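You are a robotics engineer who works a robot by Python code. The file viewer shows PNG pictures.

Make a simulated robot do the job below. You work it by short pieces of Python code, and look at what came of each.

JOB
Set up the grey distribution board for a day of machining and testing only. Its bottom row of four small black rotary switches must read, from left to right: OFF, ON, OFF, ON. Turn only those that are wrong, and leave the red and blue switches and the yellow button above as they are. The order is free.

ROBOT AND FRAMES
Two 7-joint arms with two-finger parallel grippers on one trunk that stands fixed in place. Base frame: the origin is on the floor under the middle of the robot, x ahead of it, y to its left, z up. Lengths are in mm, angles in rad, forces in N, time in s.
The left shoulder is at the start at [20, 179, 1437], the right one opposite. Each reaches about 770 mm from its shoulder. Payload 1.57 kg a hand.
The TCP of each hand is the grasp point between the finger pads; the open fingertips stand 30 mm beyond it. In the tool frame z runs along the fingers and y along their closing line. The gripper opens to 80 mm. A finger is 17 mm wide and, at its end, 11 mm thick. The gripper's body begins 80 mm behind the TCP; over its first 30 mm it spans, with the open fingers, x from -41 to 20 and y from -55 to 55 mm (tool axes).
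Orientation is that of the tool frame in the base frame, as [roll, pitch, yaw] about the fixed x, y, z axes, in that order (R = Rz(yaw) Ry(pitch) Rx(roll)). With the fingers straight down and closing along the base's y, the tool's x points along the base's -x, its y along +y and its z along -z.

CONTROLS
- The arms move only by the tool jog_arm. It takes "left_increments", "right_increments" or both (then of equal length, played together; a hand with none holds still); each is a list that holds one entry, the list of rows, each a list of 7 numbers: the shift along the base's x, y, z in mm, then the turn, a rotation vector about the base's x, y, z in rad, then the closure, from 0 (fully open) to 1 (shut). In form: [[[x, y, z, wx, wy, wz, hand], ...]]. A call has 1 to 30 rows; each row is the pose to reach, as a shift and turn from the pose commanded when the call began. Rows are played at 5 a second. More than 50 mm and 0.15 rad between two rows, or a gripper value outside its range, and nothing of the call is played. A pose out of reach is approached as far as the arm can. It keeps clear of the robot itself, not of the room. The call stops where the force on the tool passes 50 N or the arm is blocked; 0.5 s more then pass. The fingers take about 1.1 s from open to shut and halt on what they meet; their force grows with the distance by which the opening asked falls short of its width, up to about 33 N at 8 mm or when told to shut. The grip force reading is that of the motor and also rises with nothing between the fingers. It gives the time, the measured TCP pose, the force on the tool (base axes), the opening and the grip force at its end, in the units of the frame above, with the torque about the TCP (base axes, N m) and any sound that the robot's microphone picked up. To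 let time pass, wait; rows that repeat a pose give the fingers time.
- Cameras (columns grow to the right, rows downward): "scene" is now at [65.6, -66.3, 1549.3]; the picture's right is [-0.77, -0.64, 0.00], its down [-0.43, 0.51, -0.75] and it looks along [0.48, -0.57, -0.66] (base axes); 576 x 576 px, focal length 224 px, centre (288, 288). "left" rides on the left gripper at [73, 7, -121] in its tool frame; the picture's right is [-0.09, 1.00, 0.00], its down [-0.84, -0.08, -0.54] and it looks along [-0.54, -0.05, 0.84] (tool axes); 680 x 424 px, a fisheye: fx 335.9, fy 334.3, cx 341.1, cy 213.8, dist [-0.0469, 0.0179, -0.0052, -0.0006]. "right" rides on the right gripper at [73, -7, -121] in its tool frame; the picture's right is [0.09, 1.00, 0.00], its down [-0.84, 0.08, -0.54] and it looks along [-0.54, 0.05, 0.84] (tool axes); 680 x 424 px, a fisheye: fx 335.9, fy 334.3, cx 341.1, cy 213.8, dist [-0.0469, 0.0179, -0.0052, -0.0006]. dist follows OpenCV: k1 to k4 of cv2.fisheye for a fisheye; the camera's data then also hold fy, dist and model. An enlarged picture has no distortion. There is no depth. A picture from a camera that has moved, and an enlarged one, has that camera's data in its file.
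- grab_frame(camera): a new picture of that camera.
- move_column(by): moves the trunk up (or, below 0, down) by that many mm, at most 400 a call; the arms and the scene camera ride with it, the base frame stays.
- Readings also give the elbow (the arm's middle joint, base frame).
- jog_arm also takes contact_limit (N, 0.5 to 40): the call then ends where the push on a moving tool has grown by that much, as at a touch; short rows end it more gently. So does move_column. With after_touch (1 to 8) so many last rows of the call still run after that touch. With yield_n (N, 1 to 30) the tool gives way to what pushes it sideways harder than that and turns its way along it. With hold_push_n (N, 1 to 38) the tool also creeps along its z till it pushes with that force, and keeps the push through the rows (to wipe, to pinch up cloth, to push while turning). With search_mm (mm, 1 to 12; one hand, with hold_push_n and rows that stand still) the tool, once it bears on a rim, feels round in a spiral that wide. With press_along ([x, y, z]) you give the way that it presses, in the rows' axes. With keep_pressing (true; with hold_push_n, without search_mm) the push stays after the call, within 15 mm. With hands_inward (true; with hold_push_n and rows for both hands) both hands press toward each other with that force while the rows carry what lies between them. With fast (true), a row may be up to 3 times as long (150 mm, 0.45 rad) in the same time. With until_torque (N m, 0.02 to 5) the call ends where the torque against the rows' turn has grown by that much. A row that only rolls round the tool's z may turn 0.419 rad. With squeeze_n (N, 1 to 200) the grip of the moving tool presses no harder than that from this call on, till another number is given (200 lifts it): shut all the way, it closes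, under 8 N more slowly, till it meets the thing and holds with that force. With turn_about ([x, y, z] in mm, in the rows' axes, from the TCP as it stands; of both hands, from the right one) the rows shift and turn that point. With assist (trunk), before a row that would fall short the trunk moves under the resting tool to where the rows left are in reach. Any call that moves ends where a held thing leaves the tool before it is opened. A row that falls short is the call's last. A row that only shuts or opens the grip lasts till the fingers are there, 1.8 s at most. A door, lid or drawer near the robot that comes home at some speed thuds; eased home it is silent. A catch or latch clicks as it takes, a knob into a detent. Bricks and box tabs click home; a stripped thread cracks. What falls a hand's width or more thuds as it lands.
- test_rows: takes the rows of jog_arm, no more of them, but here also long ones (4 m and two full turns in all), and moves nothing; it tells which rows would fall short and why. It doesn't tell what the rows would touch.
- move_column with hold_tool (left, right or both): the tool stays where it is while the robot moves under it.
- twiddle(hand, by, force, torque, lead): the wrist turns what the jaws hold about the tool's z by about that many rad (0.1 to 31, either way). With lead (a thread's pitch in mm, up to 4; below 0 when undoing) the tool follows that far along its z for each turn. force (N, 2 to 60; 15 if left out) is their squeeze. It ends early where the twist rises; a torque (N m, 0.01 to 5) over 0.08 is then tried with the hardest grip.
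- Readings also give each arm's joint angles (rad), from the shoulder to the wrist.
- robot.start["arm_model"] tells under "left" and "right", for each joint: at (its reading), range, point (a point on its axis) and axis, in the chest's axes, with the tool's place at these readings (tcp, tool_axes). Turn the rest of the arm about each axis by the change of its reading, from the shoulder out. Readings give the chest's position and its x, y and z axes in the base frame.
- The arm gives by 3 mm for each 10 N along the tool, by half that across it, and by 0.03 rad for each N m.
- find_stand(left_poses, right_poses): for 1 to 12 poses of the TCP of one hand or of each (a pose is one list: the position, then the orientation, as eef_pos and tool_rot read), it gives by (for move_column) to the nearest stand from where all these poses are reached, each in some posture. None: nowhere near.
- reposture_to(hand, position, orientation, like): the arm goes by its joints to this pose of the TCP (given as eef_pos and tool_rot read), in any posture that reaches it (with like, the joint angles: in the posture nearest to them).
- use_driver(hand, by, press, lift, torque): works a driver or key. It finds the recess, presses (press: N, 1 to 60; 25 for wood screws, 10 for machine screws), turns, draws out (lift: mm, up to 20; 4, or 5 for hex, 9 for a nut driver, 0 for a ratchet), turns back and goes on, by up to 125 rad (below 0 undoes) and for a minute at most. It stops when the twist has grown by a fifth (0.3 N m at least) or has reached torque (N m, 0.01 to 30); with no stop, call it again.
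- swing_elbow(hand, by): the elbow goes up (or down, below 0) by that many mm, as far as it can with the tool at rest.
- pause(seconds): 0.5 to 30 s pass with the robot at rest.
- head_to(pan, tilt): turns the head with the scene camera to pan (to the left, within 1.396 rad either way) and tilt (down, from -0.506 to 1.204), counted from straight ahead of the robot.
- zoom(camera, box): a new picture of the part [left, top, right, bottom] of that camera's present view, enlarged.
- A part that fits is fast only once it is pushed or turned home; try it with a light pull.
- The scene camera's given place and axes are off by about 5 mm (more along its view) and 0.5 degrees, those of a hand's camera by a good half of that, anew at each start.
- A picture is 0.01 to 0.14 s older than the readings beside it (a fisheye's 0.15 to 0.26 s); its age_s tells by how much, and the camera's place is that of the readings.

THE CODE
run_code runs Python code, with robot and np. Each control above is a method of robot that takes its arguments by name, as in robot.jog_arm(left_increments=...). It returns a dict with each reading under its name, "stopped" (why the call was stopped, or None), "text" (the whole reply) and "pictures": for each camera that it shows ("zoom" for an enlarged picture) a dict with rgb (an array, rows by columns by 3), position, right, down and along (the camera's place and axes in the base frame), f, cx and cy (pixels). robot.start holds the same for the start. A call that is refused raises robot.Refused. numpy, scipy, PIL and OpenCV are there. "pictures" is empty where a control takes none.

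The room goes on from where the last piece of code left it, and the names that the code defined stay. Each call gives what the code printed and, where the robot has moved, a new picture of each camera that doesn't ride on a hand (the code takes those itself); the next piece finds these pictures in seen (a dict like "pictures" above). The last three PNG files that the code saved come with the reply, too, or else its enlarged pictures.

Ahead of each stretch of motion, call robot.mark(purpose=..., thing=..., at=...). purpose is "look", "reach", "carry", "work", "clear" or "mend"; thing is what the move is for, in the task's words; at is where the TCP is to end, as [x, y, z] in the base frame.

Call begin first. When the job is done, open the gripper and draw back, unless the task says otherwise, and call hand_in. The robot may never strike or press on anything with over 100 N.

Request:
begin()

```text
The code runs in /workdir/runs/start0.
time: 0.0
left_eef_pos: [400.8, -17.0, 1366.1]
left_tool_rot: [3.141, 0.001, -3.139]
left_force: [-0.3, -0.3, -0.5]
left_ft_torque: [-0.03, 0.03, 0.03]
left_finger_gap: 80.2
left_grip_force: 0.1
left_joint angles: [1.719, 0.232, -1.29, 1.489, 1.696, -1.895, 1.3]
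left_elbow: [305.5, 219.5, 1487.6]
right_eef_pos: [319.7, -334.3, 1382.6]
right_tool_rot: [3.139, 0.0, -3.141]
right_force: [-0.8, 0.5, 0.7]
right_ft_torque: [0.0, 0.0, -0.01]
right_finger_gap: 79.9
right_grip_force: 0.1
right_joint angles: [-0.089, 2.154, 0.229, 1.904, 2.157, -1.487, 0.403]
right_elbow: [61.6, -418.9, 1598.2]
trunk travel left (down, up): [-490.0, 80.0]
chest position: [-0.4, 0.0, 1436.1]
chest axes: [[1.0, 0.0, 0.0], [0.0, 1.0, 0.0], [0.0, 0.0, 1.0]]
head pan, tilt: [-0.873, 0.726]
at 0 s; pictures: scene
```

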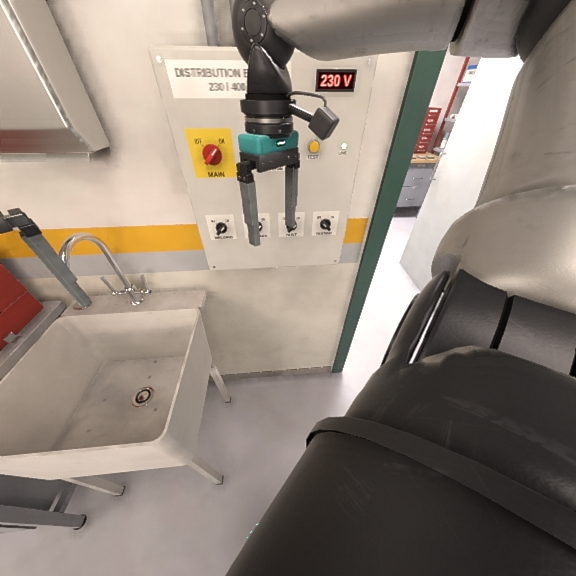

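```python
import numpy as np, json
from PIL import Image
print(robot.start.keys())
print(robot.start['arm_model'])
p=robot.start['pictures']['scene']
print({k:v for k,v in p.items() if k!='rgb'})
z=robot.zoom(camera='scene',box=[190,170,360,290])
z2=robot.zoom(camera='scene',box=[140,30,400,290])
r=robot.grab_frame(camera='right')
Image.fromarray(z['pictures']['zoom']['rgb']).save('a.png')
Image.fromarray(z2['pictures']['zoom']['rgb']).save('b.png')
Image.fromarray(r['pictures']['right']['rgb']).save('c.png')
print({k:v for k,v in z['pictures']['zoom'].items() if k!='rgb'})
print({k:v for k,v in r['pictures']['right'].items() if k!='rgb'})
```

```text
dict_keys(['stopped', 'text', 'time', 'left_eef_pos', 'left_tool_rot', 'left_force', 'left_ft_torque', 'left_finger_gap', 'left_grip_force', 'left_joint angles', 'left_elbow', 'right_eef_pos', 'right_tool_rot', 'right_force', 'right_ft_torque', 'right_finger_gap', 'right_grip_force', 'right_joint angles', 'right_elbow', 'trunk travel left (down, up)', 'chest position', 'chest axes', 'head pan, tilt', 'pictures', 'arm_model'])
{'left': {'at': [1.71985, 0.23213, -1.2891, 1.48964, 1.69629, -1.8949, 1.29975], 'range': [[-1.15192, 2.96706], [-0.40143, 2.56563], [-2.56563, 2.56563], [0.03491, 2.51327], [-2.86234, 2.86234], [-2.00713, 2.00713], [-3.00197, 3.00197]], 'point': [[20.0, 113.2, 0.0], [20.0, 179.2, 0.0], [104.1, 199.3, 12.6], [305.3, 219.7, 50.8], [353.9, 149.8, 81.5], [400.5, -17.1, 139.8], [400.5, -17.1, 84.8]], 'axis': [[0.0, -1.0, 0.0], [-0.1485, 0.0, 0.9889], [-0.9624, -0.23, -0.1445], [0.2058, -0.2706, -0.9404], [-0.2547, 0.9131, -0.3185], [-0.9632, -0.2688, -0.0004], [-0.0004, -0.0001, 1.0]], 'slides': [False, False, False, False, False, False, False], 'tcp': [400.6, -17.1, -70.2], 'tool_axes': [[-1.0, -0.0011,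 -0.0004], [-0.0011, 1.0, 0.0001], [0.0004, 0.0001, -1.0]]}, 'right': {'at': [-0.08866, 2.15374, 0.22777, 1.90363, 2.1581, -1.4865, 0.40247], 'range': [[-1.15192, 2.96706], [-0.40143, 2.56563], [-2.56563, 2.56563], [0.03491, 2.51327], [-2.86234, 2.86234], [-2.00713, 2.00713], [-3.00197, 3.00197]], 'point': [[20.0, -113.2, 0.0], [20.0, -179.2, 0.0], [24.3, -252.2, 47.9], [62.1, -418.8, 162.5], [151.4, -406.4, 171.0], [319.1, -335.1, 155.8], [319.1, -335.0, 100.8]], 'axis': [[0.0, -1.0, 0.0], [-0.9961, 0.0, 0.0886], [0.0488, -0.8349, 0.5483], [-0.1529, 0.5362, 0.8301], [0.917, 0.3902, -0.0832], [0.3915, -0.9202, -0.001], [0.0006, 0.0013, -1.0]], 'slides': [False, False, False, False, False, False, False], 'tcp': [319.2, -334.8, -54.2], 'tool_axes': [[-1.0, 0.0001, -0.0006], [0.0001, 1.0, 0.0013], [0.0006, 0.0013, -1.0]]}}
{'position': array([  65.6,  -66.3, 1549.3]), 'right': array([-0.7663, -0.6425,  0.    ]), 'down': array([-0.4269,  0.5092, -0.7473]), 'along': array([ 0.4801, -0.5727, -0.6645]), 'f': 223.9, 'cx': 288.0, 'cy': 288.0, 'age_s': 0.038}
{'position': array([  65.6,  -66.3, 1549.3]), 'right': array([-0.7663, -0.6425,  0.    ]), 'down': array([-0.4269,  0.5092, -0.7473]), 'along': array([ 0.4801, -0.5727, -0.6645]), 'f': 758.6, 'cx': 332.0, 'cy': 484.5, 'age_s': 0.038}
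{'position': array([ 245.7, -341.2, 1503.2]), 'right': array([-0.0922,  0.9958,  0.0027]), 'down': array([0.8363, 0.0759, 0.5429]), 'along': array([ 0.5404,  0.0523, -0.8398]), 'f': 335.9, 'cx': 341.1, 'cy': 213.8, 'fy': 334.3, 'dist': array([-0.0469,  0.0179, -0.0052, -0.0006]), 'model': 'fisheye', 'age_s': 0.223}
at 0 s; pictures: a.png, b.png, c.png
```

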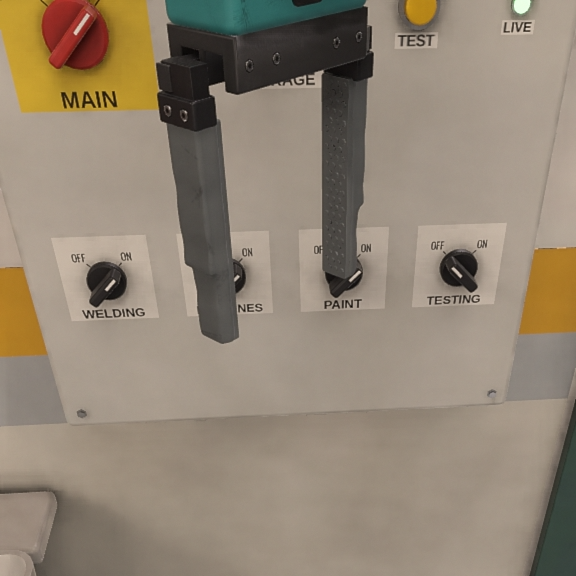

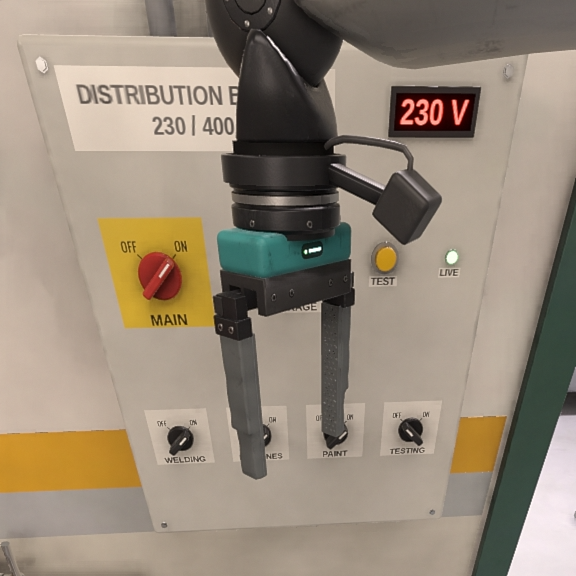

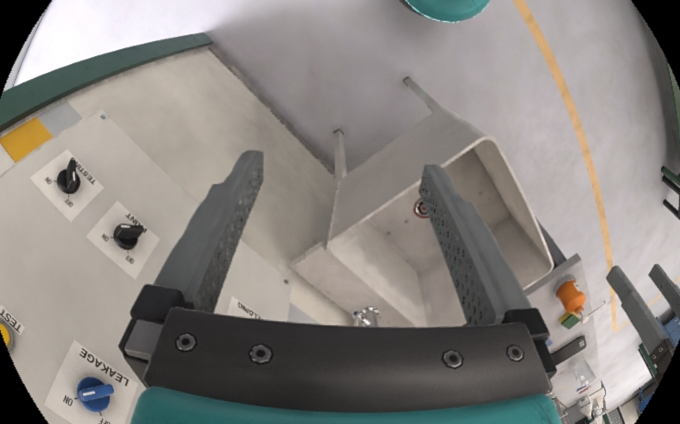

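```python
l=robot.grab_frame(camera='left')
Image.fromarray(l['pictures']['left']['rgb']).save('c.png')
zA=robot.zoom(camera='scene',box=[200,190,280,270])['pictures']['zoom']
zB=robot.zoom(camera='scene',box=[270,190,350,270])['pictures']['zoom']
Image.fromarray(zA['rgb']).save('a.png');Image.fromarray(zB['rgb']).save('b.png')
for q in (zA,zB,l['pictures']['left']): print({k:v for k,v in q.items() if k!='rgb'})
```

```text
{'position': array([  65.6,  -66.3, 1549.3]), 'right': array([-0.7663, -0.6425,  0.    ]), 'down': array([-0.4269,  0.5092, -0.7473]), 'along': array([ 0.4801, -0.5727, -0.6645]), 'f': 1612.1, 'cx': 633.6, 'cy': 705.6, 'age_s': 0.038}
{'position': array([  65.6,  -66.3, 1549.3]), 'right': array([-0.7663, -0.6425,  0.    ]), 'down': array([-0.4269,  0.5092, -0.7473]), 'along': array([ 0.4801, -0.5727, -0.6645]), 'f': 1612.1, 'cx': 129.6, 'cy': 705.6, 'age_s': 0.038}
{'position': array([ 326.3,  -10.4, 1487.4]), 'right': array([ 0.0912,  0.9959, -0.0011]), 'down': array([ 0.8368, -0.0761,  0.5423]), 'along': array([ 0.5399, -0.0504, -0.8403]), 'f': 335.9, 'cx': 341.1, 'cy': 213.8, 'fy': 334.3, 'dist': array([-0.0469,  0.0179, -0.0052, -0.0006]), 'model': 'fisheye', 'age_s': 0.211}
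at 0 s; pictures: c.png, a.png, b.png
```

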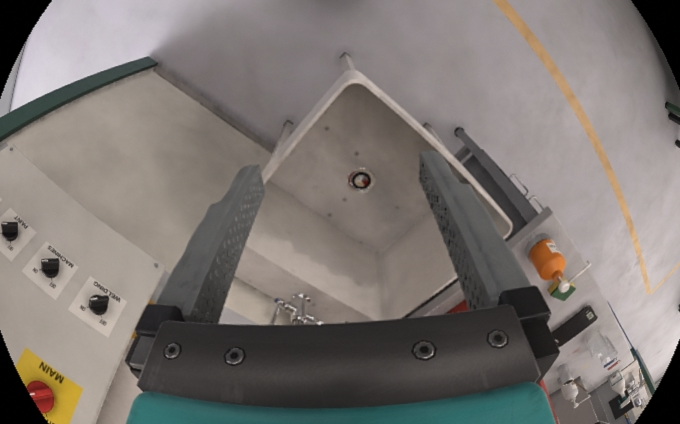

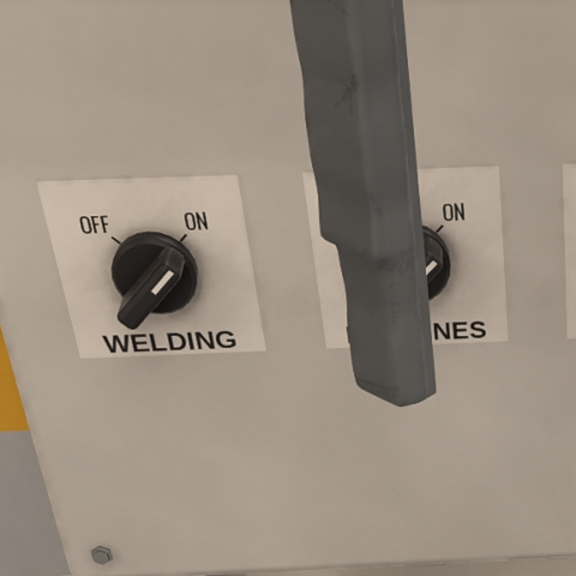

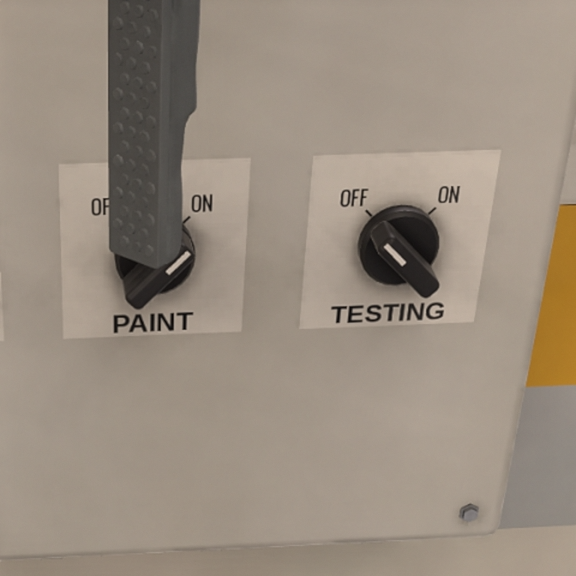

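```python
zR=robot.zoom(camera='right',box=[10,110,190,290])['pictures']['zoom']
zL=robot.zoom(camera='left',box=[0,190,170,360])['pictures']['zoom']
Image.fromarray(zR['rgb']).save('a.png');Image.fromarray(zL['rgb']).save('b.png')
for q in (zR,zL): print(q['rgb'].shape,{k:v for k,v in q.items() if k!='rgb'})
```

```text
(680, 680, 3) {'position': array([ 245.7, -341.2, 1503.2]), 'right': array([-0.0922,  0.9958,  0.0027]), 'down': array([0.8363, 0.0759, 0.5429]), 'along': array([ 0.5404,  0.0523, -0.8398]), 'f': 531.8, 'cx': 939.5, 'cy': 383.1, 'age_s': 0.223}
(680, 680, 3) {'position': array([ 326.3,  -10.4, 1487.4]), 'right': array([ 0.0912,  0.9959, -0.0011]), 'down': array([ 0.8368, -0.0761,  0.5423]), 'along': array([ 0.5399, -0.0504, -0.8403]), 'f': 299.7, 'cx': 642.6, 'cy': 37.1, 'age_s': 0.211}
at 0 s; pictures: a.png, b.png
```

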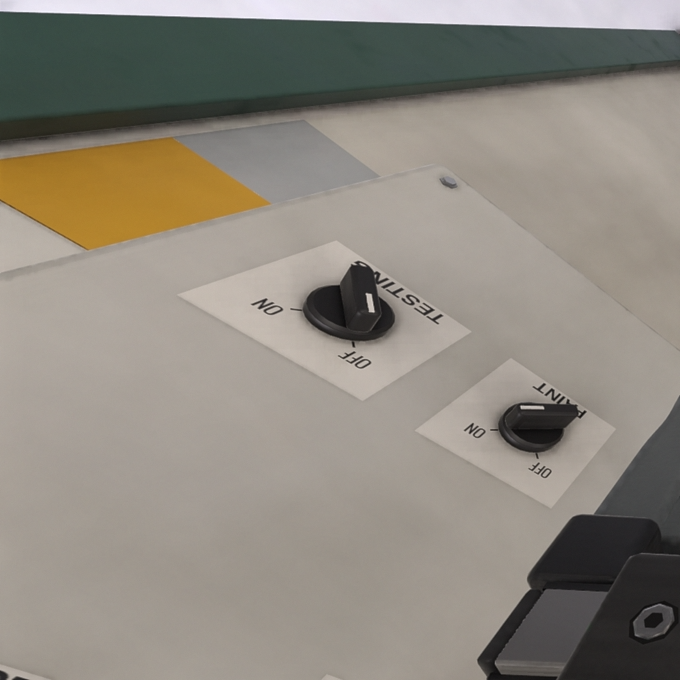

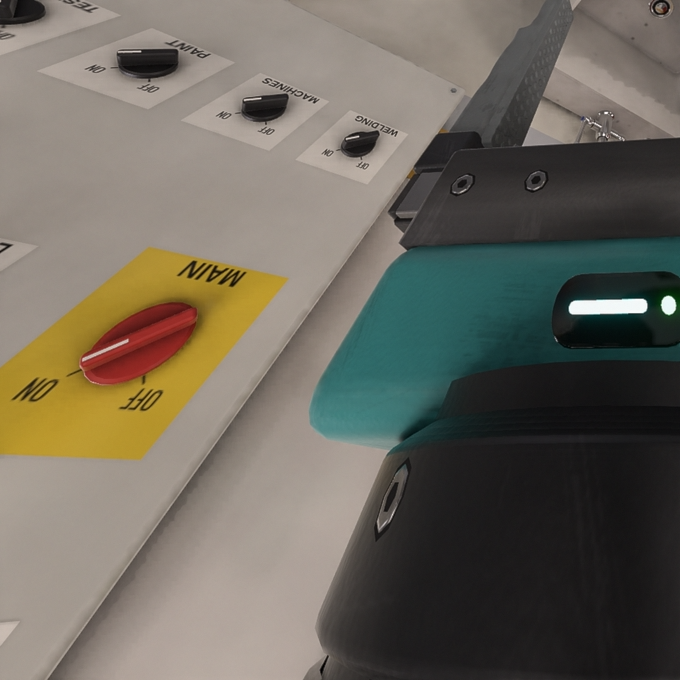

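```python
np.set_printoptions(precision=3,suppress=True,linewidth=150)
def ray(p,u,v):
    d=p['along']+p['right']*(u-p['cx'])/p['f']+p['down']*(v-p['cy'])/p.get('fy',p['f'])
    return np.array(p['position'],float), d/np.linalg.norm(d)
def tri(obs):
    A=np.zeros((3,3));b=np.zeros(3);rs=[ray(*o) for o in obs]
    for o,d in rs:
        M=np.eye(3)-np.outer(d,d);A+=M;b+=M@o
    x=np.linalg.solve(A,b)
    return x,[round(float(np.linalg.norm(np.cross(x-o,d))),1) for o,d in rs]
def proj(p,X):
    d=np.array(X)-p['position'];z=d@p['along']
    return np.array([p['cx']+p['f']*(d@p['right'])/z,p['cy']+p['f']*(d@p['down'])/z])
OBS={
'T_tl':[(zB,314,155.5),(zR,363,401)],
'T_tr':[(zB,501,150),(zR,177,294)],
'T_br':[(zB,473.5,321),(zR,336,240)],
'T_bl':[(zB,299.5,328.5),(zR,472,331)],
'P_tl':[(zB,59,164),(zR,552,508),(zL,146,108)],
'P_tr':[(zB,250.5,157.5),(zR,415,430),(zL,38,71)],
'P_br':[(zB,241.5,331),(zR,511,358),(zL,151,28)],
'P_bl':[(zB,63.5,338.5),(zR,616,429),(zL,234,62)],
'W_tl':[(zA,37,182),(zL,367,184)],
'W_tr':[(zA,237,175),(zL,296,160)],
'W_br':[(zA,266,351),(zL,350,110)],
'W_bl':[(zA,80,358),(zL,408,134)],
'M_tl':[(zA,303,172.5),(zL,268,151)],
'M_tr':[(zA,499,166),(zL,182,120)],
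'M_br':[(zA,508,341),(zL,259,73)],
'M_bl':[(zA,326,348),(zL,328,101)],
'scr_r':[(zB,469,513),(zR,449,181)],
'scr_l':[(zA,101,555),(zL,454,91)],
}
PT={}
for k,o in OBS.items():
    PT[k],e=tri(o);print(k,PT[k],e)
X=np.array([v for k,v in PT.items() if k[0] in 'TPWM'])
c=X.mean(0);u,s,vt=np.linalg.svd(X-c);print(c,s,vt)
```

```text
T_tl [ 440.394 -638.5   1263.708] [0.6, 0.6]
T_tr [ 382.907 -698.011 1262.692] [0.4, 0.4]
T_br [ 384.038 -700.664 1178.789] [0.9, 0.9]
T_bl [ 441.949 -641.098 1179.155] [1.2, 1.2]
P_tl [ 515.147 -559.118 1263.392] [2.9, 1.7, 3.1]
P_tr [ 460.438 -620.964 1260.887] [2.5, 1.2, 2.9]
P_br [ 460.1   -620.774 1179.034] [1.9, 1.5, 2.3]
P_bl [ 516.904 -561.065 1180.3  ] [2.7, 2.0, 2.6]
W_tl [ 657.642 -394.246 1270.352] [2.1, 2.1]
W_tr [ 607.35  -455.919 1266.871] [2.1, 2.1]
W_br [ 604.977 -453.747 1187.68 ] [1.3, 1.3]
W_bl [ 657.109 -393.028 1191.548] [1.3, 1.3]
M_tl [ 587.214 -474.452 1267.614] [1.9, 1.9]
M_tr [ 533.835 -536.177 1264.096] [2.6, 2.6]
M_br [ 531.514 -533.159 1185.348] [1.1, 1.1]
M_bl [ 584.325 -471.145 1189.104] [1.3, 1.3]
scr_r [ 374.76  -712.398 1066.912] [1.5, 1.5]
scr_l [ 669.688 -385.122 1084.74 ] [0.1, 0.1]
[ 522.865 -547.004 1224.411] [518.364 162.254  10.243] [[ 0.663  0.748  0.03 ]
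 [-0.017 -0.026  1.   ]
 [ 0.748 -0.664 -0.005]]
at 0 s; pictures: none, as the robot has not moved
```

```python
from scipy.optimize import least_squares
from scipy.spatial.transform import Rotation as Rot
def corr(p,dp,dr):
    q=dict(p);B=np.array([p['right'],p['down'],p['along']]).T
    Bn=B@Rot.from_rotvec(dr).as_matrix()
    q['position']=p['position']+B@dp;q['right'],q['down'],q['along']=Bn.T
    return q
IDX={'W':0,'M':1,'P':2,'T':3}
def frame(th):
    n=np.array([np.cos(th),np.sin(th),0]);rt=np.array([np.sin(th),-np.cos(th),0]);return n,rt,np.array([0,0,1.])
def modelpt(k,x):
    n,rt,up=frame(x[3]);i=IDX[k[0]]
    return x[:3]+rt*(i*x[4]+(0.5 if k[3]=='r' else -0.5)*x[5])+up*(0.5 if k[2]=='t' else -0.5)*x[6]
camid=lambda p:0 if (p is zA or p is zB) else (1 if p is zR else 2)
def res(x):
    r=[]
    for k,o in OBS.items():
        if k[0] not in 'WMPT':continue
        for p,u,v in o:
            c=camid(p);q=corr(p,x[7+6*c:10+6*c],x[10+6*c:13+6*c])
            r+=list((proj(q,modelpt(k,x))-[u,v])/1.0)
    for c,s in enumerate((1,.6,.6)):
        r+=list(x[7+6*c:10+6*c]/(3.5*s))+list(x[10+6*c:13+6*c]/(0.006*s))
    return np.array(r)
x0=np.r_[635,-428,1228,-0.73,110,83,83,np.zeros(18)]
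S=least_squares(res,x0);xb=S.x
print(xb[:7],np.degrees(xb[3]));print(xb[7:].reshape(3,6));print(np.sqrt(np.mean(S.fun**2)))
print(np.sqrt(np.diag(np.linalg.inv(S.jac.T@S.jac)))[:7])
k1=robot.zoom(camera='scene',box=[305,205,345,245])['pictures']['zoom']
k2=robot.zoom(camera='right',box=[35,145,105,215])['pictures']['zoom']
k3=robot.zoom(camera='right',box=[92,202,162,272])['pictures']['zoom']
for q,nm in ((k1,'a'),(k2,'b'),(k3,'c')): Image.fromarray(q['rgb']).save(nm+'.png')
```

```text
[ 643.643 -438.144 1219.871   -0.783  109.692   82.267   82.184] -44.88799574794623
[[ 0.895  0.271  8.003  0.002  0.004 -0.002]
 [-0.568 -0.629 -0.509 -0.002  0.001  0.003]
 [ 2.403  0.557 -1.909  0.001 -0.002 -0.003]]
0.573040525970679
[4.152 3.228 3.241 0.004 0.998 0.777 0.794]
at 0 s; pictures: a.png, b.png, c.png
```

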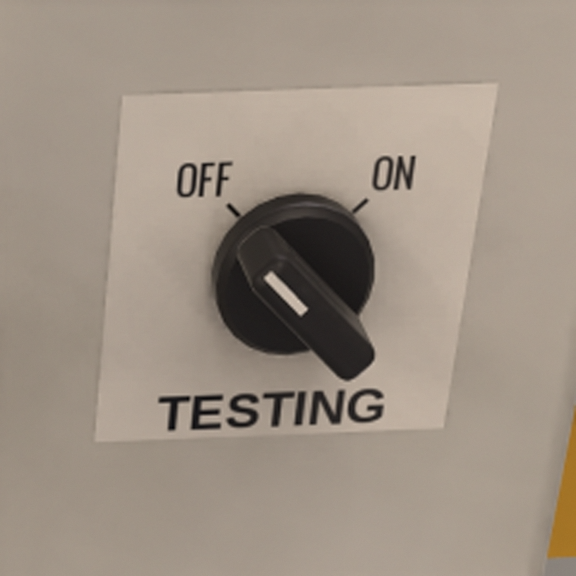

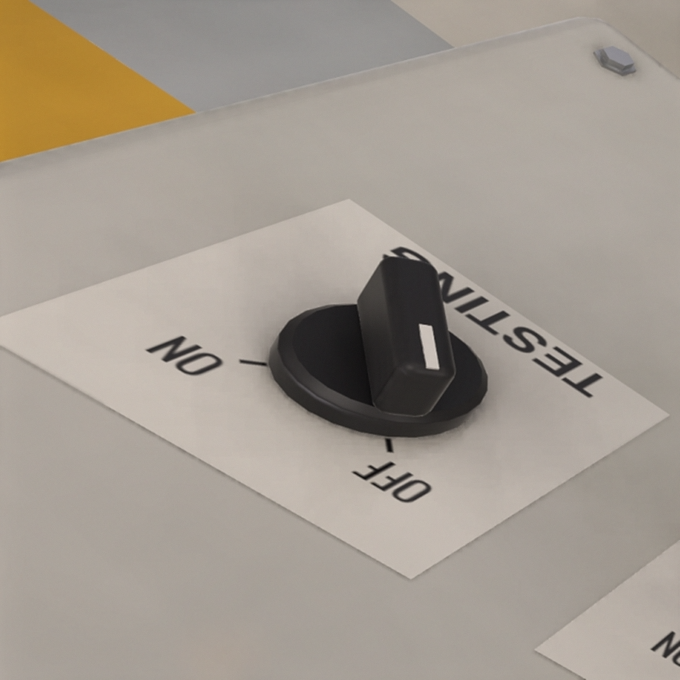

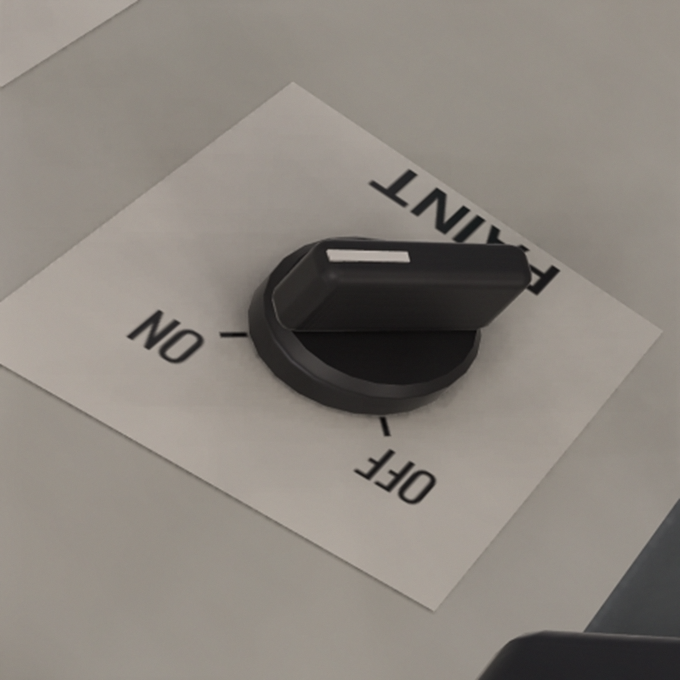

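```python
n,rt,up=frame(xb[3])
cs=lambda p:corr(p,xb[7:10],xb[10:13]); cr=lambda p:corr(p,xb[13:16],xb[16:19])
cT=xb[:3]+3*xb[4]*rt;cP=xb[:3]+2*xb[4]*rt
loc=lambda X,c:np.array([(X-c)@rt,(X-c)@up,-(X-c)@n])
def onplane(p,u,v,c,h=0):
    o,d=ray(p,u,v);t=((c-h*n-o)@n)/(d@n);return o+t*d
for nm,a,b in (('mark tip',(268,275),(432,368)),('mark in',(304,312.5),(425.5,325))):
    X,e=tri([(cs(k1),*a),(cr(k2),*b)]);print(nm,loc(X,cT),e)
for nm,a,b in (('off out',(228,204),(390,451)),('off in',(239,216),(389,438)),('on out',(367,200),(240,361)),('on in',(353,212),(266,364))):
    print(nm,loc(onplane(cs(k1),*a,cT),cT),loc(onplane(cr(k2),*b,cT),cT))
for nm,b in (('off out',(388,435)),('off in',(382,417)),('on out',(220,335)),('on in',(246,335))):
    print(nm,loc(onplane(cr(k3),*b,cP),cP))
for h in (24,):
  for a in ((346,380),(375,356),(251,283),(280,259)): print(loc(onplane(cs(k1),*a,cT,h),cT))
for h in (5,6,7):
  print(h,[loc(onplane(cr(k3),*a,cP,h),cP) for a in ((290,331),(478,330))])
def Rtool(ang,n=n):
    # ang: knob pointer angle clockwise from up seen from front; tool x opposite to pointer (camera below)
    rt=np.cross(n,[0,0,1.]);rt/=np.linalg.norm(rt);up=np.cross(rt,n)
    x=-(np.cos(ang)*up+np.sin(ang)*rt);return np.array([x,np.cross(n,x),n]).T
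def pose(P,R): return list(map(float,P))+list(map(float,Rot.from_matrix(R).as_euler('xyz')))
poses=[]
for i in (0,2,3):
    for a in (np.pi/4,-np.pi/4):
        for d in (40,80):
            poses.append(pose(xb[:3]+i*xb[4]*rt-d*n,Rtool(a)))
print(robot.find_stand(right_poses=poses)['text'])
```

```text
mark tip [-11.662  11.212  26.056] [0.1, 0.1]
mark in [-2.822  2.356 26.494] [0.0, 0.0]
off out [-15.656  15.649   0.   ] [-15.498  15.726  -0.   ]
off in [-12.881  12.752  -0.   ] [-12.895  12.859   0.   ]
on out [15.659 15.419  0.   ] [15.555 15.952 -0.   ]
on in [12.848 12.724 -0.   ] [12.822 13.106  0.   ]
off out [-15.363  15.605  -0.   ]
off in [-12.504  13.03   -0.   ]
on out [15.881 15.945  0.   ]
on in [13.081 13.206 -0.   ]
[  9.319 -15.516  24.   ]
[15.142 -9.963 24.   ]
[-14.739   8.493  24.   ]
[-8.951 13.803 24.   ]
5 [array([ 8.486, 11.657,  5.   ]), array([-13.984, -10.741,   5.   ])]
6 [array([ 8.444, 12.443,  6.   ]), array([-13.961,  -9.889,   6.   ])]
7 [array([ 8.401, 13.23 ,  7.   ]), array([-13.939,  -9.038,   7.   ])]
by: -200.0
at 0 s; pictures: scene
```

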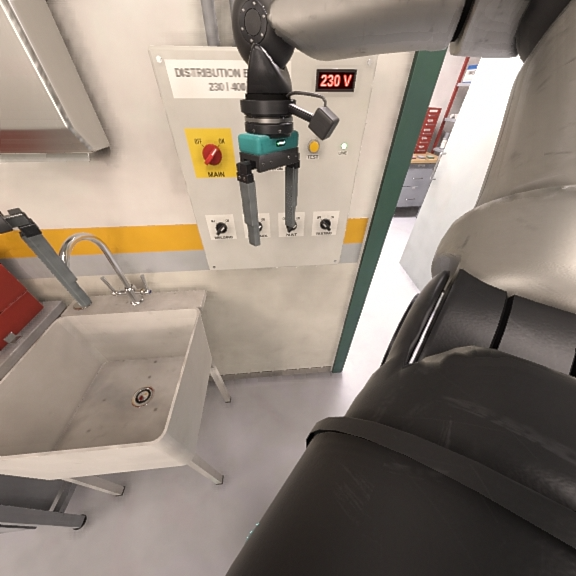

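```python
st=robot.start
def cur(s): return np.array(s['right_eef_pos'],float),Rot.from_euler('xyz',s['right_tool_rot']).as_matrix()
P0,R0=cur(st)
def row(P,R,g,P0,R0): return [float(v) for v in np.r_[P-P0,Rot.from_matrix(R@R0.T).as_rotvec(),g]]
K=[xb[:3]+i*xb[4]*rt for i in range(4)]
print(K)
for off in (0,np.pi):
    q=np.pi/4
    seq=[(0,100,q),(0,42,q),(0,42,0),(0,42,-q),(0,80,-q),(1,85,0),(2,80,q),(2,42,q),(2,42,0),(2,42,-q),(2,80,-q),(3,80,-q),(3,42,-q),(3,42,0),(3,42,q),(3,120,q)]
    rows=[row(K[i]-d*n,Rtool(a+off),0.5,P0,R0) for i,d,a in seq]
    try: print(off,robot.test_rows(right_increments=[rows])['text'])
    except robot.Refused as e: print(e)
```

```text
[array([ 643.643, -438.144, 1219.871]), array([ 566.231, -515.859, 1219.871]), array([ 488.819, -593.574, 1219.871]), array([ 411.407, -671.29 , 1219.871])]
0 right hand would fall short: row 1, 2, 3, 4, 5, 6, 7, 8, 9, 10, 11 (row 1: joint 1, 7 at its end (1 is at the shoulder); short by 53.0 mm and 0.367 rad; another posture of the arm reaches the last pose; with assist the robot looks for a place from which the rows are in reach)
3.141592653589793 right hand would fall short: row 1, 2, 3, 4, 5, 6, 7, 8, 9, 10 (row 1: joint 1, 2 at its end (1 is at the shoulder); short by 79.0 mm and 0.541 rad; another posture of the arm reaches the last pose; with assist the robot looks for a place from which the rows are in reach)
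at 0 s; pictures: scene
```

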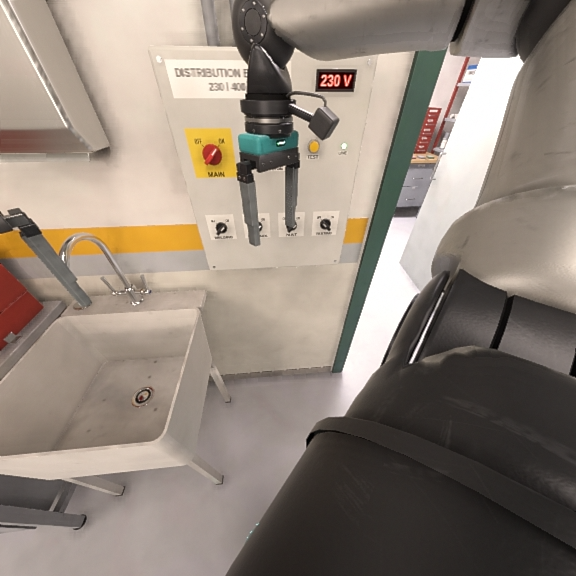

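```python
AM=st['arm_model']['right']
q0=np.array(AM['at']);LO,HI=np.array(AM['range']).T
def fk(q,chest=np.array([-0.4,0,1436.1]),AM=AM):
    R=np.eye(3);t=np.zeros(3);pts=[]
    for i in range(7):
        p=np.array(AM['point'][i]);a=np.array(AM['axis'][i]);a=a/np.linalg.norm(a)
        pts.append(R@p+t+chest)
        Ri=Rot.from_rotvec(a*(q[i]-AM['at'][i])).as_matrix()
        t=R@(p-Ri@p)+t;R=R@Ri
    return R@np.array(AM['tcp'])+t+chest,R@np.array(AM['tool_axes']).T,np.array(pts)
def ik(P,R,qs,chest=np.array([-0.4,0,1436.1]),w=0.05):
    def f(q):
        p,r,_=fk(q,chest);return np.r_[p-P,300*Rot.from_matrix(r@R.T).as_rotvec(),w*(q-qs)]
    s=least_squares(f,np.clip(qs,LO+1e-3,HI-1e-3),bounds=(LO,HI),max_nfev=60);return s.x,np.linalg.norm(s.fun[:6])
rng=np.random.default_rng(0)
print(fk(q0))
for dz in (0,-200):
  ch=np.array([-0.4,0,1436.1+dz])
  for i,d in ((0,100),(0,42),(2,80),(3,80)):
    print('dz',dz,'knob',i,d)
    out=[]
    for t in range(8):
        qs=LO+(HI-LO)*rng.random(7)
        q,e=ik(K[i]-d*n,Rtool(0),qs,ch)
        if e<0.5: out.append((q,fk(q,ch)[2][3]))
    for q,el in sorted(out,key=lambda a:a[1][2]): print('  ',q.round(2),el.round())
```

```text
(array([ 318.8, -334.8, 1381.9]), array([[-1.   ,  0.   ,  0.001],
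       [ 0.   ,  1.   ,  0.001],
       [-0.001,  0.001, -1.   ]]), array([[  19.6, -113.2, 1436.1],
       [  19.6, -179.2, 1436.1],
       [  23.9, -252.2, 1484. ],
       [  61.7, -418.8, 1598.6],
       [ 151. , -406.4, 1607.1],
       [ 318.7, -335.1, 1591.9],
       [ 318.7, -335. , 1536.9]]))
dz 0 knob 0 100
   [ 0.4   0.18 -0.08  1.43 -1.16 -0.86  1.25] [ 156. -228. 1182.]
   [ 0.76  0.7  -1.04  1.43  2.54  1.39 -1.43] [ 193. -349. 1273.]
   [ 1.6  -0.37  2.47  1.43  1.14 -0.88 -3.  ] [ 298.  -91. 1422.]
   [ 1.6  -0.36  2.48  1.43 -2.    0.89  0.14] [ 299.  -92. 1423.]
dz 0 knob 0 42
   [ 0.82 -0.3   0.98  1.14 -2.71 -0.15  1.91] [ 239. -116. 1253.]
   [ 0.84  0.65 -1.02  1.14 -0.61 -1.17  1.77] [ 213. -336. 1282.]
   [ 0.99 -0.37  1.32  1.14  2.22 -0.2   3.  ] [ 258. -100. 1287.]
dz 0 knob 2 80
   [ 0.29 -0.07  0.88  1.76  0.18 -0.35 -0.44] [ 121. -181. 1162.]
   [ 0.45 -0.17  1.06  1.76  0.5  -0.42 -0.94] [ 158. -153. 1180.]
   [-0.18  0.88  0.02  1.76  2.41  0.92 -1.52] [  15. -404. 1249.]
   [ 1.47  1.35 -2.26  1.76 -0.41 -1.37  2.35] [ 104. -458. 1410.]
dz 0 knob 3 80
   [ 0.3   0.05  1.18  1.74 -2.4   0.56  2.2 ] [ 115. -219. 1162.]
   [-0.49  0.76  0.47  1.74 -0.76 -0.58  1.63] [ -52. -390. 1246.]
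   [-0.81  1.21  0.3   1.74  2.39  0.94 -0.97] [ -30. -455. 1351.]
   [-0.82  1.22  0.29  1.74 -0.75 -0.95  2.18] [ -28. -456. 1354.]
   [ 1.14  1.62 -1.98  1.74 -0.63 -1.18  2.5 ] [  25. -471. 1421.]
   [ 0.5   1.62 -1.37  1.74 -0.61 -1.19  2.53] [  31. -471. 1426.]
   [ 2.79  1.48  2.57  1.74  2.56  1.23 -0.55] [  45. -471. 1437.]
   [ 1.78  0.59  2.57  1.74  0.09 -1.5  -2.69] [ 253. -354. 1461.]
dz -200 knob 0 100
   [ 0.71 -0.01  0.15  1.73  2.29  0.99 -2.71] [ 231. -180. 1034.]
   [ 0.8  -0.29  0.43  1.73  2.22  0.74 -2.97] [ 239. -108. 1057.]
   [ 0.95  0.75 -0.74  1.73 -0.38 -1.5   1.16] [ 217. -363. 1122.]
   [ 1.29  0.9  -1.25  1.73 -0.15 -1.58  1.44] [ 217. -390. 1189.]
   [ 2.04  0.79 -2.29  1.73  0.27 -1.55  1.97] [ 224. -372. 1318.]
   [-0.89  2.56  0.46  1.73  0.48 -1.44  2.24] [ 230. -328. 1374.]
dz -200 knob 0 42
   [ 0.95  0.64 -0.56  1.47 -0.45 -1.25  1.08] [ 230. -341. 1114.]
   [ 1.12 -0.4   0.92  1.47  2.21  0.39  3.  ] [ 277.  -88. 1131.]
   [ 1.13 -0.4   0.93  1.47  2.22  0.38  2.99] [ 277.  -86. 1133.]
   [ 1.13 -0.4   0.93  1.47  2.22  0.38  2.99] [ 277.  -86. 1133.]
   [ 1.13 -0.4   0.93  1.47 -0.92 -0.38 -0.16] [ 277.  -86. 1133.]
   [ 1.87  0.83 -2.09  1.47  0.17 -1.36  1.85] [ 230. -376. 1285.]
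   [ 2.04  0.72 -2.4   1.47 -2.83  1.31 -1.12] [ 235. -358. 1322.]
dz -200 knob 2 80
   [ 0.47  0.3   0.61  2.06 -0.13 -1.04  0.02] [ 163. -281. 1003.]
   [ 0.78 -0.03  0.88  2.06 -0.08 -0.99 -0.55] [ 237. -192. 1040.]
   [ 0.78 -0.03  0.89  2.06 -0.08 -0.99 -0.56] [ 238. -191. 1042.]
   [ 2.18  1.66 -2.21  2.06 -0.06 -1.2   1.57] [  26. -471. 1220.]
   [ 2.01  1.65 -2.05  2.06 -0.05 -1.2   1.59] [  26. -471. 1225.]
   [ 1.17  1.65 -1.25  2.06 -0.04 -1.2   1.66] [  27. -472. 1243.]
dz -200 knob 3 80
   [ 0.59  0.29  1.03  2.04  0.24 -1.12 -0.48] [ 184. -287. 1019.]
   [ 0.    0.69  0.85  2.04  0.21 -0.95  0.32] [  39. -381. 1025.]
   [-0.23  0.84  0.85  2.04  0.17 -0.91  0.61] [  -3. -410. 1058.]
   [-0.27  0.86  0.86  2.04  0.16 -0.9   0.65] [  -8. -414. 1064.]
   [ 1.28  0.05  1.44  2.03  0.12 -1.26 -1.3 ] [ 298. -220. 1158.]
at 0 s; pictures: none, as the robot has not moved
```

```python
qq=np.pi/4
for i in (0,2,3):
    for a in (qq,-qq):
        print(i,round(a,2),[robot.find_stand(right_poses=[pose(K[i]-d*n,Rtool(a))])['text'] for d in (40,80,120)])
for off in (0,np.pi):
    q=qq
    seq=[(3,100,-q),(3,42,-q),(3,42,0),(3,42,q),(3,80,q),(2,80,q),(2,42,q),(2,42,0),(2,42,-q),(2,80,-q),(1,80,0),(0,80,q),(0,42,q),(0,42,0),(0,42,-q),(0,140,-q)]
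    rows=[row(K[i]-d*n,Rtool(a+off),0.5,P0,R0) for i,d,a in seq]
    try: print(off,robot.test_rows(right_increments=[rows])['text'])
    except robot.Refused as e: print(e)
def showpath(qa,qb):
    for s in np.linspace(0,1,11):
        p,R,pts=fk(qa+(qb-qa)*s);tip=p+30*R[:,2]
        print(round(s,1),p.round(),'tip-board',round(-(tip-K[0])@n),'elbow',pts[3].round(),'z',R[:,2].round(2))
for i,a,qs in ((0,qq,[0.3,0.5,-0.2,1.5,-0.9,-1.1,1.5]),(0,qq,[0.3,0.5,-0.2,1.5,2.3,1.1,-1.5]),(3,-qq,[-0.49,0.76,0.47,1.74,2.4,0.58,-1.5]),(3,-qq,[-0.49,0.76,0.47,1.74,-0.76,-0.58,1.63])):
    q,e=ik(K[i]-110*n,Rtool(a),np.array(qs));print(i,q,e);showpath(q0,q)
```

```text
0 0.79 ['by: -200.0', 'by: -100.0', 'by: 0.0']
0 -0.79 ['by: -200.0', 'by: -100.0', 'by: 0.0']
2 0.79 ['by: 0.0', 'by: 0.0', 'by: 0.0']
2 -0.79 ['by: 0.0', 'by: 0.0', 'by: 0.0']
3 0.79 ['by: 0.0', 'by: 0.0', 'by: 0.0']
3 -0.79 ['by: 0.0', 'by: 0.0', 'by: 0.0']
0 every row is in reach
3.141592653589793 right hand would fall short: row 15, 16 (row 15: the arm is stretched; short by 2.0 mm and 4.189 rad; another posture of the arm reaches the last pose; with assist the robot looks for a place from which the rows are in reach)
0 [ 0.382  0.245 -0.181  1.471 -1.099 -0.958  2.066] 0.0005395816399505792
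0.0 [ 319. -335. 1382.] tip-board 303 elbow [  62. -419. 1599.] z [ 0.  0. -1.]
0.1 [ 355. -401. 1362.] tip-board 225 elbow [  52. -446. 1551.] z [ 0.19 -0.09 -0.98]
0.2 [ 384. -461. 1338.] tip-board 156 elbow [  47. -464. 1498.] z [ 0.34 -0.2  -0.92]
0.3 [ 407. -511. 1310.] tip-board 100 elbow [  47. -470. 1444.] z [ 0.45 -0.32 -0.83]
0.4 [ 426. -547. 1280.] tip-board 58 elbow [  53. -466. 1389.] z [ 0.51 -0.44 -0.74]
0.5 [ 443. -565. 1249.] tip-board 29 elbow [  63. -451. 1336.] z [ 0.54 -0.55 -0.64]
0.6 [ 463. -563. 1221.] tip-board 15 elbow [  77. -425. 1289.] z [ 0.56 -0.63 -0.53]
0.7 [ 485. -541. 1201.] tip-board 12 elbow [  95. -391. 1248.] z [ 0.59 -0.7  -0.41]
0.8 [ 511. -499. 1192.] tip-board 22 elbow [ 114. -348. 1216.] z [ 0.62 -0.73 -0.29]
0.9 [ 539. -438. 1198.] tip-board 44 elbow [ 133. -299. 1194.] z [ 0.66 -0.74 -0.15]
1.0 [ 566. -361. 1220.] tip-board 80 elbow [ 151. -245. 1183.] z [ 0.71 -0.71 -0.  ]
0 [ 0.416  0.369 -0.342  1.471  2.143  1.077 -0.995] 0.0006243195631870069
0.0 [ 319. -335. 1382.] tip-board 303 elbow [  62. -419. 1599.] z [ 0.  0. -1.]
0.1 [ 371. -328. 1371.] tip-board 271 elbow [  52. -445. 1554.] z [ 0.27  0.25 -0.93]
0.2 [ 421. -330. 1373.] tip-board 232 elbow [  47. -462. 1505.] z [ 0.52  0.42 -0.74]
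0.3 [ 467. -342. 1381.] tip-board 188 elbow [  47. -470. 1453.] z [ 0.73  0.48 -0.49]
0.4 [ 504. -363. 1387.] tip-board 142 elbow [  52. -468. 1401.] z [ 0.88  0.43 -0.22]
0.5 [ 532. -389. 1384.] tip-board 99 elbow [  62. -456. 1352.] z [0.96 0.28 0.01]
0.6 [ 552. -413. 1368.] tip-board 64 elbow [  77. -435. 1306.] z [0.98 0.07 0.17]
0.7 [ 565. -427. 1339.] tip-board 40 elbow [  95. -405. 1266.] z [ 0.96 -0.16  0.24]
0.8 [ 571. -424. 1301.] tip-board 34 elbow [ 115. -368. 1234.] z [ 0.89 -0.39  0.23]
0.9 [ 572. -403. 1259.] tip-board 47 elbow [ 135. -324. 1210.] z [ 0.81 -0.57  0.14]
1.0 [ 566. -361. 1220.] tip-board 80 elbow [ 155. -275. 1195.] z [ 0.71 -0.71 -0.  ]
3 [-0.75   0.937  0.423  1.86   2.334  0.809 -2.018] 1.2090379121247221e-05
0.0 [ 319. -335. 1382.] tip-board 303 elbow [  62. -419. 1599.] z [ 0.  0. -1.]
0.1 [ 358. -308. 1355.] tip-board 295 elbow [  68. -437. 1566.] z [ 0.16  0.22 -0.96]
0.2 [ 395. -287. 1341.] tip-board 284 elbow [  69. -451. 1532.] z [ 0.32  0.41 -0.85]
0.3 [ 429. -279. 1337.] tip-board 265 elbow [  66. -462. 1496.] z [ 0.49  0.52 -0.7 ]
0.4 [ 458. -288. 1336.] tip-board 235 elbow [  58. -468. 1461.] z [ 0.66  0.55 -0.51]
0.5 [ 479. -315. 1335.] tip-board 196 elbow [  45. -471. 1427.] z [ 0.81  0.49 -0.33]
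0.6 [ 488. -359. 1328.] tip-board 153 elbow [  28. -469. 1394.] z [ 0.93  0.33 -0.17]
0.7 [ 481. -416. 1313.] tip-board 111 elbow [   7. -463. 1365.] z [ 0.99  0.1  -0.05]
0.8 [ 455. -479. 1289.] tip-board 80 elbow [ -17. -453. 1339.] z [ 0.98 -0.17  0.01]
0.9 [ 405. -541. 1256.] tip-board 68 elbow [ -44. -438. 1317.] z [ 0.89 -0.46  0.02]
1.0 [ 333. -594. 1220.] tip-board 80 elbow [ -73. -421. 1299.] z [ 0.71 -0.71 -0.  ]
3 [-0.706  0.88   0.441  1.86  -0.806 -0.76   1.057] 0.0006458061137384263
0.0 [ 319. -335. 1382.] tip-board 303 elbow [  62. -419. 1599.] z [ 0.  0. -1.]
0.1 [ 354. -379. 1352.] tip-board 242 elbow [  67. -438. 1565.] z [ 0.14 -0.11 -0.98]
0.2 [ 385. -420. 1326.] tip-board 185 elbow [  68. -452. 1529.] z [ 0.28 -0.22 -0.93]
0.3 [ 408. -460. 1305.] tip-board 136 elbow [  64. -463. 1492.] z [ 0.4  -0.33 -0.86]
0.4 [ 423. -496. 1288.] tip-board 95 elbow [  55. -469. 1456.] z [ 0.5  -0.43 -0.75]
0.5 [ 429. -529. 1274.] tip-board 65 elbow [  42. -470. 1420.] z [ 0.58 -0.52 -0.63]
0.6 [ 424. -557. 1262.] tip-board 46 elbow [  24. -467. 1386.] z [ 0.63 -0.6  -0.49]
0.7 [ 410. -578. 1253.] tip-board 39 elbow [   3. -460. 1355.] z [ 0.66 -0.66 -0.35]
0.8 [ 389. -591. 1243.] tip-board 43 elbow [ -21. -448. 1327.] z [ 0.68 -0.7  -0.22]
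0.9 [ 363. -597. 1233.] tip-board 57 elbow [ -47. -432. 1304.] z [ 0.69 -0.72 -0.1 ]
1.0 [ 333. -594. 1220.] tip-board 80 elbow [ -75. -411. 1285.] z [ 0.71 -0.71  0.  ]
at 0 s; pictures: scene
```

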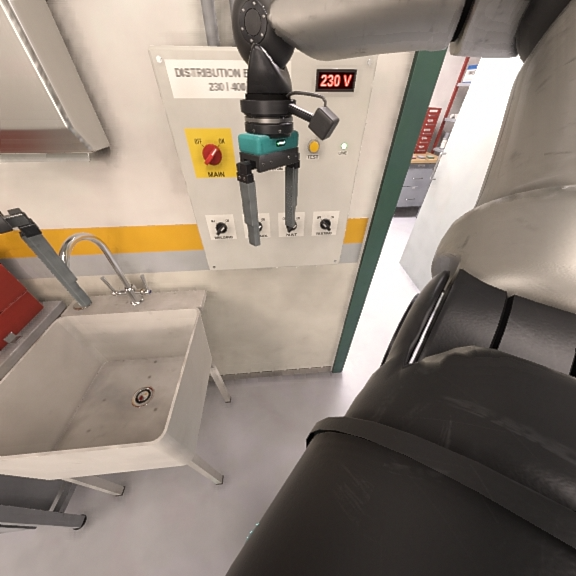

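```python
def ease(N):
    t=np.arange(1,N+1)/N;return 0.5-0.5*np.cos(np.pi*t)
def line_rows(Pa,Ra,Pb,Rb,ga,gb,N):
    rv=Rot.from_matrix(Rb@Ra.T).as_rotvec()
    return [[float(v) for v in np.r_[(Pb-Pa)*s,rv*s,ga+(gb-ga)*s]] for s in ease(N)]
def chk(rows):
    a=np.diff(np.vstack([np.zeros(7),rows]),axis=0);return np.linalg.norm(a[:,:3],axis=1).max(),np.linalg.norm(a[:,3:6],axis=1).max()
def show(r):
    print('\n'.join(l for l in r['text'].split('\n') if not l.startswith('left_') and not l.startswith('chest axes') and not l.startswith('head')))
G=0.58
Pc,Rc=K[3]-95*n,Rtool(-qq)
rows=line_rows(P0,R0,Pc,Rc,0,G,24);print(chk(rows),rows[-1])
t=robot.test_rows(right_increments=[rows])['text'];print(t)
if 'every row' in t and chk(rows)[1]<0.15:
    robot.mark(purpose='reach',thing='TESTING switch (fourth black rotary switch)',at=[float(v) for v in K[3]-42*n])
    r=robot.jog_arm(right_increments=[rows]);show(r)
    h=robot.grab_frame(camera='right')['pictures']['right'];Image.fromarray(h['rgb']).save('a.png')
```

```text
(np.float64(20.632514852533813), np.float64(0.10263468093840565)) [24.40028813605346, -269.94583319139434, -162.72889862788998, -1.1116189557780745, -1.1124150399302415, -0.0003710699212455394, 0.58]
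every row is in reach
time: 5.1
right_eef_pos: [343.4, -604.3, 1220.1]
right_tool_rot: [-1.572, 0.783, -2.352]
right_force: [0.0, -0.3, -0.2]
right_ft_torque: [0.01, 0.01, 0.02]
right_finger_gap: 35.8
right_grip_force: 0.0
right_joint angles: [0.417, 1.644, -1.325, 1.801, -0.616, -1.244, 1.749]
right_elbow: [28.1, -472.1, 1432.7]
right joints allow a turn about the tool's z of: [1.222, -4.712]
trunk travel left (down, up): [-490.0, 80.0]
chest position: [-0.4, 0.1, 1436.1]
at 5 s; pictures: scene, a.png
```

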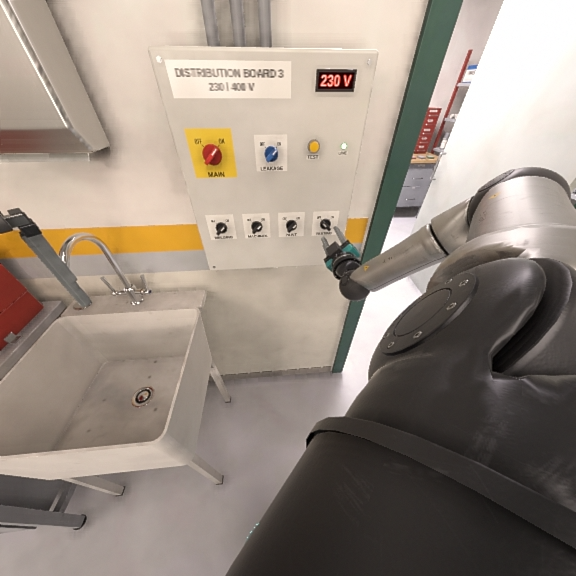

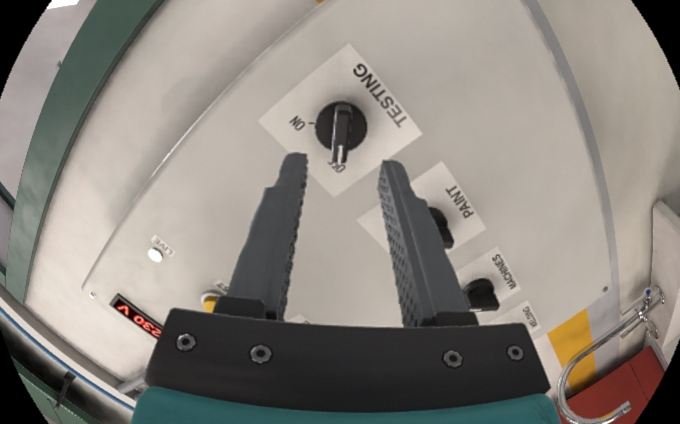

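```python
r1=r
h1=robot.zoom(camera='right',box=[245,25,445,225])['pictures']['zoom']
h2=robot.zoom(camera='right',box=[350,120,630,400])['pictures']['zoom']
s1=robot.zoom(camera='scene',box=[300,200,360,260])['pictures']['zoom']
s0=robot.zoom(camera='scene',box=[175,100,365,290])['pictures']['zoom']
for q,nm in ((h1,'a'),(h2,'b'),(s1,'c')): Image.fromarray(q['rgb']).save(nm+'.png')
for k in ('T_tl','T_tr','T_br','T_bl'): print(k,proj(cr(h1),modelpt(k,xb)))
for k in ('P_tr','P_br','P_bl','M_br','M_bl','W_br','W_bl'): print(k,proj(cr(h2),modelpt(k,xb)))
Pm,Rm=cur(r1)
for sx in (-1,1):
  for sy in (-1,1):
    X=Pm+Rm@np.array([sx*7,sy*17.9,30]);print(sx,sy,proj(cr(h1),X),proj(cs(s1),X))
```

```text
T_tl [302.96  620.728]
T_tr [ 67.291 382.695]
T_br [349.842 118.681]
T_bl [571.498 427.791]
P_tr [  7.755 230.076]
P_br [132.709 146.696]
P_bl [202.775 244.405]
M_br [222.293 271.624]
M_bl [272.276 341.328]
W_br [286.586 361.284]
W_bl [324.034 413.507]
-1 -1 [216.519 558.951] [319.254 266.166]
-1 1 [418.832 574.906] [229.791 343.779]
1 -1 [218.929 484.9  ] [346.026 294.224]
1 1 [430.632 502.432] [256.927 370.405]
at 5 s; pictures: a.png, b.png, c.png
```

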